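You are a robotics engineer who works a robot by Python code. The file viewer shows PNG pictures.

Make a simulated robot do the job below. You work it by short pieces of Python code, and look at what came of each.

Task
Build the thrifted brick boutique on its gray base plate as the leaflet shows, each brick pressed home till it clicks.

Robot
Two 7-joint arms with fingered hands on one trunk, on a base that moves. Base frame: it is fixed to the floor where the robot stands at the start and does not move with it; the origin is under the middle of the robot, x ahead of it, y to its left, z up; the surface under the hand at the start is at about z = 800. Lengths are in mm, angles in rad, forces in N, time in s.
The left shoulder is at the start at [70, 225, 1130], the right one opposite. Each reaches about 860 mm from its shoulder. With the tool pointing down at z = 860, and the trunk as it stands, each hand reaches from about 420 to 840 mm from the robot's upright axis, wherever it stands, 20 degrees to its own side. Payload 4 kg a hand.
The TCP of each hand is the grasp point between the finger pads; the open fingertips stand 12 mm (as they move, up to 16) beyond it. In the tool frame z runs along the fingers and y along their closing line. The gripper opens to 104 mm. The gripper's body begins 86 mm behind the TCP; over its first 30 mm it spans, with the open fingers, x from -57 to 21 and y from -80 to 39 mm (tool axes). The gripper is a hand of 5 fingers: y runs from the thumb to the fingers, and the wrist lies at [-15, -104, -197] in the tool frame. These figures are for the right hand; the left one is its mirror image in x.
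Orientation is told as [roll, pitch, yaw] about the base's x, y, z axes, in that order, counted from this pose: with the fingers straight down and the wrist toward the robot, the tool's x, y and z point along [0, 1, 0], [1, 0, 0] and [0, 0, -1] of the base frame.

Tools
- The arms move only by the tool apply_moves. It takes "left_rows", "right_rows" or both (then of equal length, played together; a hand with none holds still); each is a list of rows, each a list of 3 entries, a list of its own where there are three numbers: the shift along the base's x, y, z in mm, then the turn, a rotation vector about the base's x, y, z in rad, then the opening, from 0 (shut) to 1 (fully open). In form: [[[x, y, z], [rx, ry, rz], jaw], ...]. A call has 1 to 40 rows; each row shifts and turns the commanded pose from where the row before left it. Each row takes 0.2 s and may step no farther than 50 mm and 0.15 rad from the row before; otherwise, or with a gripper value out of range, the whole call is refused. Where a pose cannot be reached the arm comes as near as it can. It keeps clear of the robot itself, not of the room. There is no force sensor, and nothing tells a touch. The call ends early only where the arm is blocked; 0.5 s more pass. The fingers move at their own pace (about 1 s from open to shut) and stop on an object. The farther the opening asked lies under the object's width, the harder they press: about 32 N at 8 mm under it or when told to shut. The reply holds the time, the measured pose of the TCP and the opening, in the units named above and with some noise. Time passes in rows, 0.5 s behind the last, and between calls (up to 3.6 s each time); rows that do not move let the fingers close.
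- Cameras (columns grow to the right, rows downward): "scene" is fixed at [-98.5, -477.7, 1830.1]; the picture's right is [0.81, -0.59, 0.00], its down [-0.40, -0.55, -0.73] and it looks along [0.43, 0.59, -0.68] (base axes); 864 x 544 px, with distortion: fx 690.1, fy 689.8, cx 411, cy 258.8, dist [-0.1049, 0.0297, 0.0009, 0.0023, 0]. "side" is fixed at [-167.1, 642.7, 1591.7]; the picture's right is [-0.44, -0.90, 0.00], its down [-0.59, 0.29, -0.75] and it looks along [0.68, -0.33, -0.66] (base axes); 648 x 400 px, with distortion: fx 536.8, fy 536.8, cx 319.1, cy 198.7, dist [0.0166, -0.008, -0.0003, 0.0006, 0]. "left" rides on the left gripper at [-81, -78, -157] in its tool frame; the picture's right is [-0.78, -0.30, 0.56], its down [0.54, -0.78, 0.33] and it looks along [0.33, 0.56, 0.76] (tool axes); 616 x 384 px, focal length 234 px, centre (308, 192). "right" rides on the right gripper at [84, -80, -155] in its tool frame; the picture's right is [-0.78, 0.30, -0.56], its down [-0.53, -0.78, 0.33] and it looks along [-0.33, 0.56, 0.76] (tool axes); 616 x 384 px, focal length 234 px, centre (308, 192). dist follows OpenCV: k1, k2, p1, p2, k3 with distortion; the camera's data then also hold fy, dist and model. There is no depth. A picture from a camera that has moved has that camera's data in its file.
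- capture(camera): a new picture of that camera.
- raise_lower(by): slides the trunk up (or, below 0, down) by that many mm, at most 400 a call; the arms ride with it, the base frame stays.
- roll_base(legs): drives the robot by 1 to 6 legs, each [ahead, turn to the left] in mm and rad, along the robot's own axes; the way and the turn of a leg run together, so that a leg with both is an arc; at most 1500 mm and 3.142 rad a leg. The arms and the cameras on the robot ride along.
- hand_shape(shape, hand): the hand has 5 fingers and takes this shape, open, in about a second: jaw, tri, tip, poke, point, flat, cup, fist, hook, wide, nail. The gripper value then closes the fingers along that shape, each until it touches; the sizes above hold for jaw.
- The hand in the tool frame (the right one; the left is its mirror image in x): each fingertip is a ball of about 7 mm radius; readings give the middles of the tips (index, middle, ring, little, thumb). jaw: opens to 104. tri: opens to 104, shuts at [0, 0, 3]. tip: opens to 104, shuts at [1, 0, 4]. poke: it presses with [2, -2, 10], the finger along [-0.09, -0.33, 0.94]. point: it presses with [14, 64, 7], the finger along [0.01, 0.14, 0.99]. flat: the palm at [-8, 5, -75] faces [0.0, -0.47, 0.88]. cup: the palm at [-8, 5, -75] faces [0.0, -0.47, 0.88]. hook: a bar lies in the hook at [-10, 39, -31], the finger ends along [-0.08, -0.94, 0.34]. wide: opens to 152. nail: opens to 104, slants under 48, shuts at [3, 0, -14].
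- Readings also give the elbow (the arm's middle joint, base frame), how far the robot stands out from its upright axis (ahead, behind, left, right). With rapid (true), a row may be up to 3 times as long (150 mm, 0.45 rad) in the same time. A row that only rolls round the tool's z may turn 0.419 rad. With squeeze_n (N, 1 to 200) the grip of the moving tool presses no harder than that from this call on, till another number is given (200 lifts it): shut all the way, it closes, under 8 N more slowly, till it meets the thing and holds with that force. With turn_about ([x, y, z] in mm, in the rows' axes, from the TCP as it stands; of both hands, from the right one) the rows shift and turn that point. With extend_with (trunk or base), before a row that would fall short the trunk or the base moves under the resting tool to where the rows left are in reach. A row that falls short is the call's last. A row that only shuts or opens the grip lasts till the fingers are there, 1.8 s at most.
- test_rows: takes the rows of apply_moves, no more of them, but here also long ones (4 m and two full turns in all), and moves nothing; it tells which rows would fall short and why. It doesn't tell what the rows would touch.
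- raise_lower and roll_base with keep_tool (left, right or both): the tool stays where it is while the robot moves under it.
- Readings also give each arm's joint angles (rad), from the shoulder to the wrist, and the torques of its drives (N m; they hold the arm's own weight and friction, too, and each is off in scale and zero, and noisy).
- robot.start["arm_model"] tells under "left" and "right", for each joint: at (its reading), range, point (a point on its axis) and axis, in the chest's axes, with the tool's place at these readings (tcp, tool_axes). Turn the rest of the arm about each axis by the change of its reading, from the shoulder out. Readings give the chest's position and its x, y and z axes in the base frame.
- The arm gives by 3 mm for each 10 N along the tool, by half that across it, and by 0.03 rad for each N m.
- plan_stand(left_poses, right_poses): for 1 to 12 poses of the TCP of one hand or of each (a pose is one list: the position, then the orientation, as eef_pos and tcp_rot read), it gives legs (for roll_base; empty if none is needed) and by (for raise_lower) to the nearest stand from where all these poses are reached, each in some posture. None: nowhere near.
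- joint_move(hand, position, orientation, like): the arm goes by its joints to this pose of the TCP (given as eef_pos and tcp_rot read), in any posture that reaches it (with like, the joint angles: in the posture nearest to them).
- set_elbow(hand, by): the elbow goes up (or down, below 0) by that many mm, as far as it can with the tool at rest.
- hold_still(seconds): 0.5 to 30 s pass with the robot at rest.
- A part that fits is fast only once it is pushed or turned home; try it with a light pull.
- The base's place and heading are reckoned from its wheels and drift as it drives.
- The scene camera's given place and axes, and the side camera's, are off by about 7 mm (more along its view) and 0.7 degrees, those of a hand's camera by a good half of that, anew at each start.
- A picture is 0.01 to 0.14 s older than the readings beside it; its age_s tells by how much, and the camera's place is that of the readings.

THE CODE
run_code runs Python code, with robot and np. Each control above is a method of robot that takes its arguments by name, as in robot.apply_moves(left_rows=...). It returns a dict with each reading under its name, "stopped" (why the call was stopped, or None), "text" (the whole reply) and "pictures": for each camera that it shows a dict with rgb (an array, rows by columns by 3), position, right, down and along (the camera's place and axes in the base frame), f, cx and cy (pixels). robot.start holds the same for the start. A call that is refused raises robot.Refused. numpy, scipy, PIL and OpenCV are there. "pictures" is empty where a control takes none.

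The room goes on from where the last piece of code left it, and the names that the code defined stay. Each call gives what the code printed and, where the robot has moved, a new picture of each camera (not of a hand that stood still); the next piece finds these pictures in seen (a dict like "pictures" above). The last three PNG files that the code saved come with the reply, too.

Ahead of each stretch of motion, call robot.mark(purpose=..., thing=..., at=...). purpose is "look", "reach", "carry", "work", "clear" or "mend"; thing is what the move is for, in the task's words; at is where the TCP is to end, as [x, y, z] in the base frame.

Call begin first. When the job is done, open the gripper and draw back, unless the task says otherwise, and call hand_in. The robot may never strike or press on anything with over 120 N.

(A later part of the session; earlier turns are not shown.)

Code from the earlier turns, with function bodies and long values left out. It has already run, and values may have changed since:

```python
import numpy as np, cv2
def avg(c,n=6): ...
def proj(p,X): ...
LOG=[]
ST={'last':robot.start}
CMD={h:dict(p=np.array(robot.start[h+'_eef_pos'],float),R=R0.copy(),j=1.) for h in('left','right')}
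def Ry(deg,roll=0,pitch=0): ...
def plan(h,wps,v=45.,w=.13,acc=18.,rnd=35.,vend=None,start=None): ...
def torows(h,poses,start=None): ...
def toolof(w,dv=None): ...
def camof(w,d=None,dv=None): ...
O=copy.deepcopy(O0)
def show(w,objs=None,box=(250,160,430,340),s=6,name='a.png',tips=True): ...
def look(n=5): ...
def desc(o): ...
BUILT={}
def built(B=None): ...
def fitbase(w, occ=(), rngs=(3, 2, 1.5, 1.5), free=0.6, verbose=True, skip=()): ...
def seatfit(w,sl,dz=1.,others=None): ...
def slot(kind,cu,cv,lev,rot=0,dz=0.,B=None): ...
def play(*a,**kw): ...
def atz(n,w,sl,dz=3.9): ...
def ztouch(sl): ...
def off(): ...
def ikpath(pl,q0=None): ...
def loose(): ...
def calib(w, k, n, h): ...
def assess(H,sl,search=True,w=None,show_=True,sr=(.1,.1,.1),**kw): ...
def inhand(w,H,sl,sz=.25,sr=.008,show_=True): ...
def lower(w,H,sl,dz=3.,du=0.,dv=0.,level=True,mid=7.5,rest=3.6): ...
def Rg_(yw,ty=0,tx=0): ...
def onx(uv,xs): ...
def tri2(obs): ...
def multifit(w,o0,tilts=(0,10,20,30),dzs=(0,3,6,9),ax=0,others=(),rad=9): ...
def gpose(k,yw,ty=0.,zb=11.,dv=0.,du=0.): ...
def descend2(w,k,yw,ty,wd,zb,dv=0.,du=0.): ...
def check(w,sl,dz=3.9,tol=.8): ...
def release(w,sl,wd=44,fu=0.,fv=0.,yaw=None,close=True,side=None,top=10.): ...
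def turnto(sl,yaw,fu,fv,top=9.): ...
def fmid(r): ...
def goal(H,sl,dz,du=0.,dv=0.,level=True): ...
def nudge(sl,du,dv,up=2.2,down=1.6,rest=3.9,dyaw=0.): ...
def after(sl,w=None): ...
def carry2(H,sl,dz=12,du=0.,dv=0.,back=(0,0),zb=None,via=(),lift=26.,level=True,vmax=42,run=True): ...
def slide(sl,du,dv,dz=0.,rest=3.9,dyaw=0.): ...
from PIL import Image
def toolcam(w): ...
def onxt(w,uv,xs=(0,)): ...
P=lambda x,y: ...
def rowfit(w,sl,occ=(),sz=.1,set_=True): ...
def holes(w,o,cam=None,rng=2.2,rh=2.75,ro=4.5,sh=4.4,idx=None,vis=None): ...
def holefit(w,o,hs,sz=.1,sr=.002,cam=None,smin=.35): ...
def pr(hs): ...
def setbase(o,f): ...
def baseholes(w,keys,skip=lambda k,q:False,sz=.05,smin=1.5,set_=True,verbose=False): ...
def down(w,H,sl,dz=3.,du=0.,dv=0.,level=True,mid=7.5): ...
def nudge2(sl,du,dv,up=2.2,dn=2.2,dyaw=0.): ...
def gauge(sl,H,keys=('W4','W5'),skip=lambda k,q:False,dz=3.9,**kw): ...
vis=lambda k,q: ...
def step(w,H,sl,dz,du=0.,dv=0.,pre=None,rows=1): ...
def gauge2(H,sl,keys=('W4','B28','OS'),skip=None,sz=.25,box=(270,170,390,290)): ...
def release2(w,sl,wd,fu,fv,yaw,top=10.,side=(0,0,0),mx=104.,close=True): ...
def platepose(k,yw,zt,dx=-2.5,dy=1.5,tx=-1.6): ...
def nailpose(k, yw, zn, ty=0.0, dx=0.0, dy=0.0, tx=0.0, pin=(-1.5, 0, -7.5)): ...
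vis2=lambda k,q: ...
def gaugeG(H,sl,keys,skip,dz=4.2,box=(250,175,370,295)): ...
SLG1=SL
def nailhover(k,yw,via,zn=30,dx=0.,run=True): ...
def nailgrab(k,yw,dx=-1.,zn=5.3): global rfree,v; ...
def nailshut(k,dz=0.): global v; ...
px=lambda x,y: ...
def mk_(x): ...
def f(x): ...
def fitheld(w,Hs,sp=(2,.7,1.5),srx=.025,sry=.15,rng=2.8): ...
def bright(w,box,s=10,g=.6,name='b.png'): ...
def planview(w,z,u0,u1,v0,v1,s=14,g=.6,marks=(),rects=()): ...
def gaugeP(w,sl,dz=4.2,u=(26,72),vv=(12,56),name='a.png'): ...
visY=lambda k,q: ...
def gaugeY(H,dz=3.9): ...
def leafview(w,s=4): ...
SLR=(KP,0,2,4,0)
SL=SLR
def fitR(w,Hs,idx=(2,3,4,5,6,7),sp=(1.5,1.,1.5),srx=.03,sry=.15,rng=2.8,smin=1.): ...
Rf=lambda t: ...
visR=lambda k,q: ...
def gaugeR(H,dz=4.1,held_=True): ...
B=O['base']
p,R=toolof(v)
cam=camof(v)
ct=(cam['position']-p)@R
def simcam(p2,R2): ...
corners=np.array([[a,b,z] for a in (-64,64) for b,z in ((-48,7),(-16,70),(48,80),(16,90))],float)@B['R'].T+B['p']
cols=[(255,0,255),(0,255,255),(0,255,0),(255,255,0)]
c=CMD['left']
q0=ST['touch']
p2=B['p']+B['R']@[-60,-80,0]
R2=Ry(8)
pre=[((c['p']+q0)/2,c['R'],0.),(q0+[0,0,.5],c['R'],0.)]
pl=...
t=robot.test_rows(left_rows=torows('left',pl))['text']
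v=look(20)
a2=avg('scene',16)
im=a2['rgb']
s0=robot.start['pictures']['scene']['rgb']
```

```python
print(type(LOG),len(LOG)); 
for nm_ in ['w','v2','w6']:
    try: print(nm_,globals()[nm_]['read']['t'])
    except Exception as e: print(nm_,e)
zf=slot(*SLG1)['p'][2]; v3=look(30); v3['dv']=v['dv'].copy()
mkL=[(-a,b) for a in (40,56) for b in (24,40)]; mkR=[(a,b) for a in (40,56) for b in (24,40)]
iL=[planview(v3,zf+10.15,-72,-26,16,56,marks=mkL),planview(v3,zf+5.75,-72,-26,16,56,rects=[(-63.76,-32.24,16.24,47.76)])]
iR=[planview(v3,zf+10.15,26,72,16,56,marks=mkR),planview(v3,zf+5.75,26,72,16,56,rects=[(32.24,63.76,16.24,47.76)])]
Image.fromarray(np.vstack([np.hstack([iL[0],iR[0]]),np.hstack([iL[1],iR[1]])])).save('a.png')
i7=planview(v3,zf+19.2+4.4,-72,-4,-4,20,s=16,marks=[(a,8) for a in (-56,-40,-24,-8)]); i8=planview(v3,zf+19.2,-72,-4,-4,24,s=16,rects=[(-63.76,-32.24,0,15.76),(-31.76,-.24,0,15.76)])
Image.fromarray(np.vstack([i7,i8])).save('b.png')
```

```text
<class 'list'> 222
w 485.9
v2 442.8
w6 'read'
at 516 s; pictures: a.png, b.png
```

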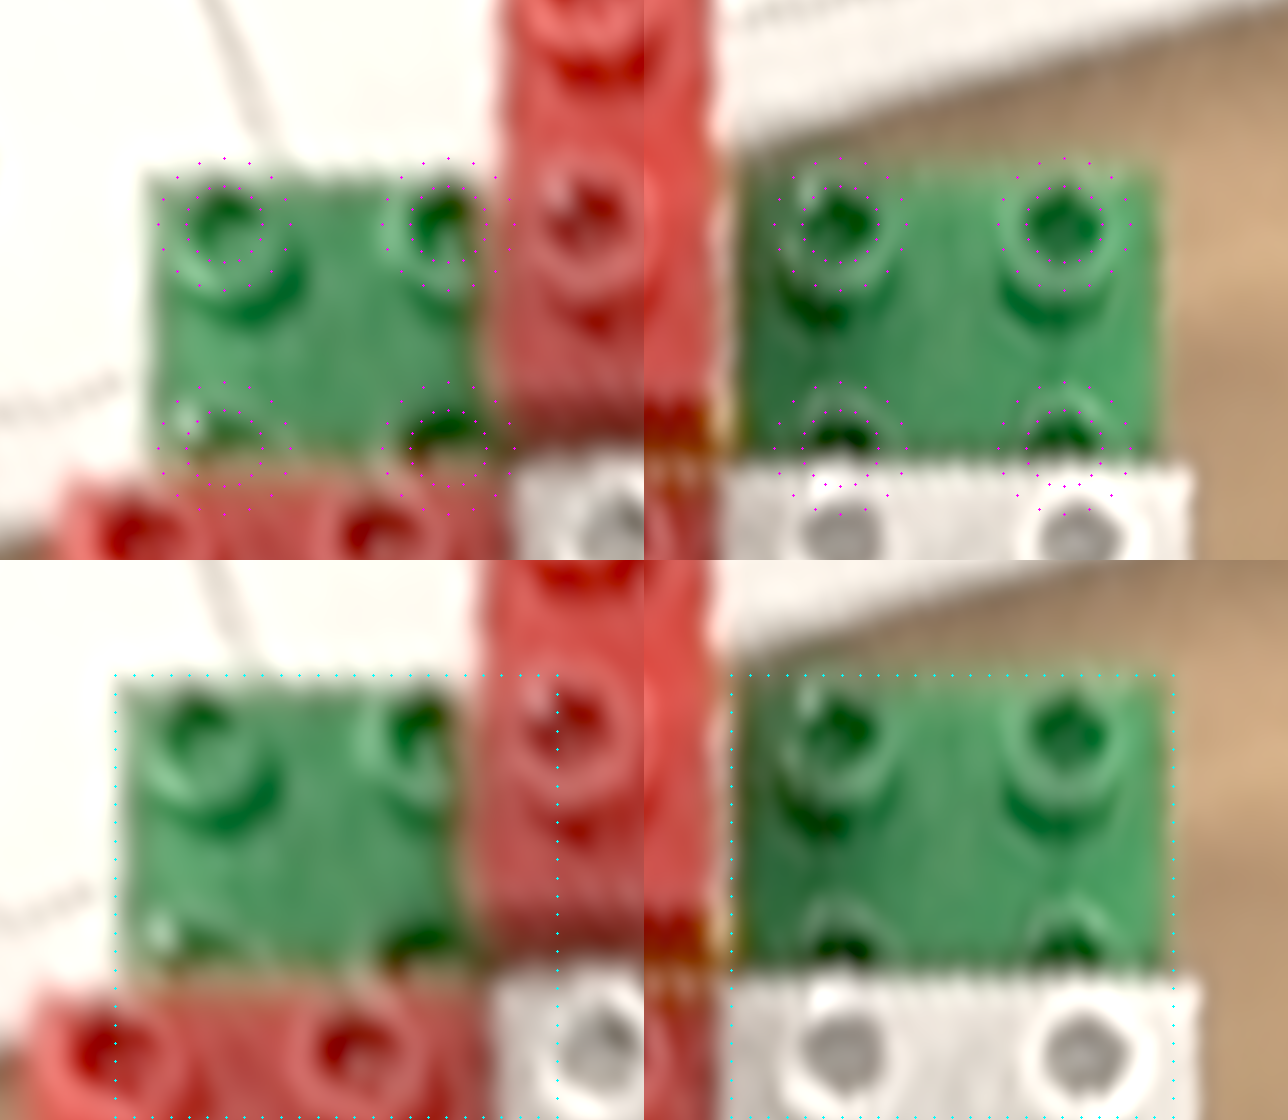

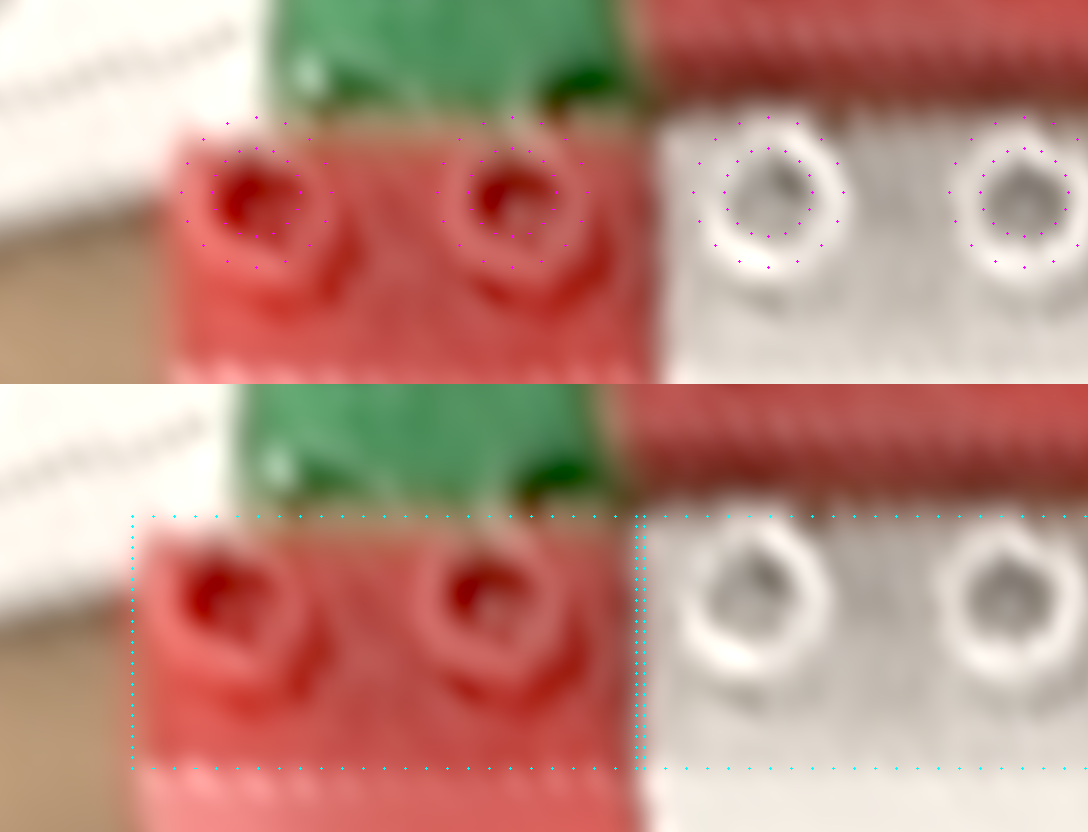

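```python
c=CMD['left']; p3=np.array([400.,570.,1010.])
pl=plan('left',[(p3,Ry(15),1.)],v=35,acc=12,vend=6)
t=robot.test_rows(left_rows=torows('left',pl))['text']; print(len(pl),ikpath(pl),t[:22]); assert 'every row' in t
robot.mark(purpose='clear',thing='brick boutique',at=[float(a) for a in p3])
r=play(pl); print(r['left_elbow'],r['left_gripper_width'],r['right_gripper_width'])
v=look(12); fitbase(v,[],free=4); fitbase(v,[],free=1.5); print(desc(O['base']))
```

```text
6 (True, np.float64(0.63), array([ 0.69,  1.88, -1.18,  1.88,  1.28, -0.46,  0.59])) every row is in reach

t 519.8 stop None | pos [ 399.3  570.2 1010.4] err [-0.7  0.2  0.4] fk err [-1.21  0.67  0.36] rot err [-0.004  0.002  0.009] w 96.2 chest [-0.5, 0.6, 1291.8]
   q [0.745, 1.869, -1.227, 1.881, 1.26, -0.483, 0.6] tips [[-8.4, 58.6, 2.7], [9.0, 59.4, 4.2], [25.1, -6.6, -54.5], [36.0, -8.2, -61.9], [-0.2, -59.5, 1.5]]
[21.5, 545.7, 1356.6] 96.2 103.5
base moved [-0.37  0.05] 0.09 dv [ 0.006 -0.001  0.1    0.    -0.    -0.   ] mads {'base': (182, 0.17), 'W1': (9, 0.28), 'O22': (17, 1.68), 'B22a': (19, 0.36), 'B22b': (11, 0.41), 'OS': (63, 0.17), 'B24b': (29, 0.82), 'B24a': (9, 0.69), 'W4': (10, 0.43), 'B28': (52, 0.16), 'RS2': (57, 0.22), 'RS1': (67, 0.18), 'WS1': (62, 0.21), 'WS2': (72, 0.2), 'G2': (70, 0.27), 'G1': (56, 0.39), 'Y': (28, 0.2), 'RP': (145, 0.33)}
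base moved [-0.01  0.  ] 0.0 dv [ 0.001 -0.     0.099  0.    -0.     0.   ] mads {'base': (182, 0.17), 'W1': (9, 0.28), 'O22': (17, 1.68), 'B22a': (19, 0.36), 'B22b': (11, 0.41), 'OS': (63, 0.17), 'B24b': (29, 0.82), 'B24a': (9, 0.69), 'W4': (10, 0.43), 'B28': (52, 0.16), 'RS2': (57, 0.22), 'RS1': (67, 0.18), 'WS1': (62, 0.21), 'WS2': (72, 0.2), 'G2': (70, 0.27), 'G1': (56, 0.39), 'Y': (28, 0.2), 'RP': (145, 0.33)}
p [528.61 555.37 800.68] yaw -93.09 tilt [0. 0.]
at 520 s; pictures: scene, left, side
```

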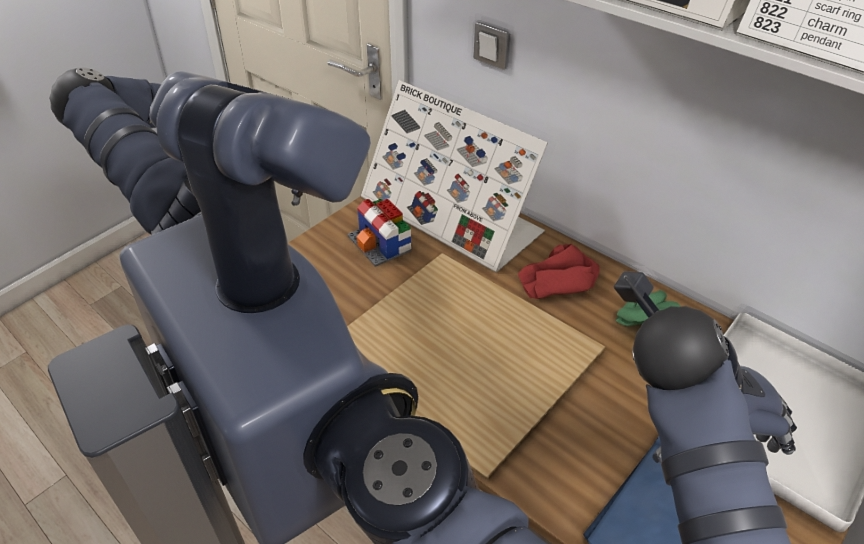

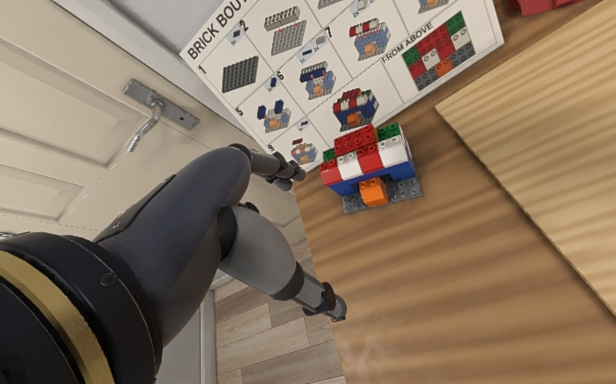

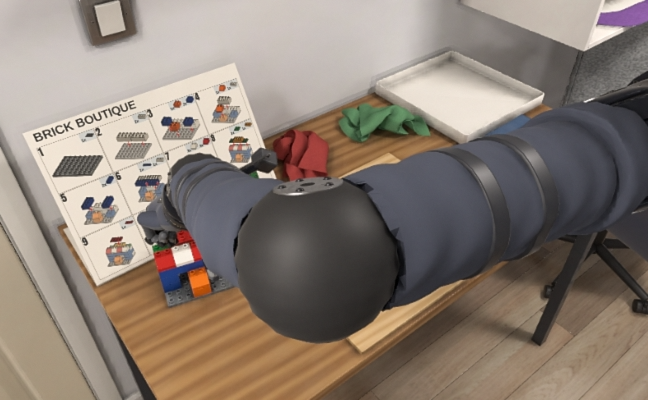

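Request:
hand_in()

```text
Handed in.
```

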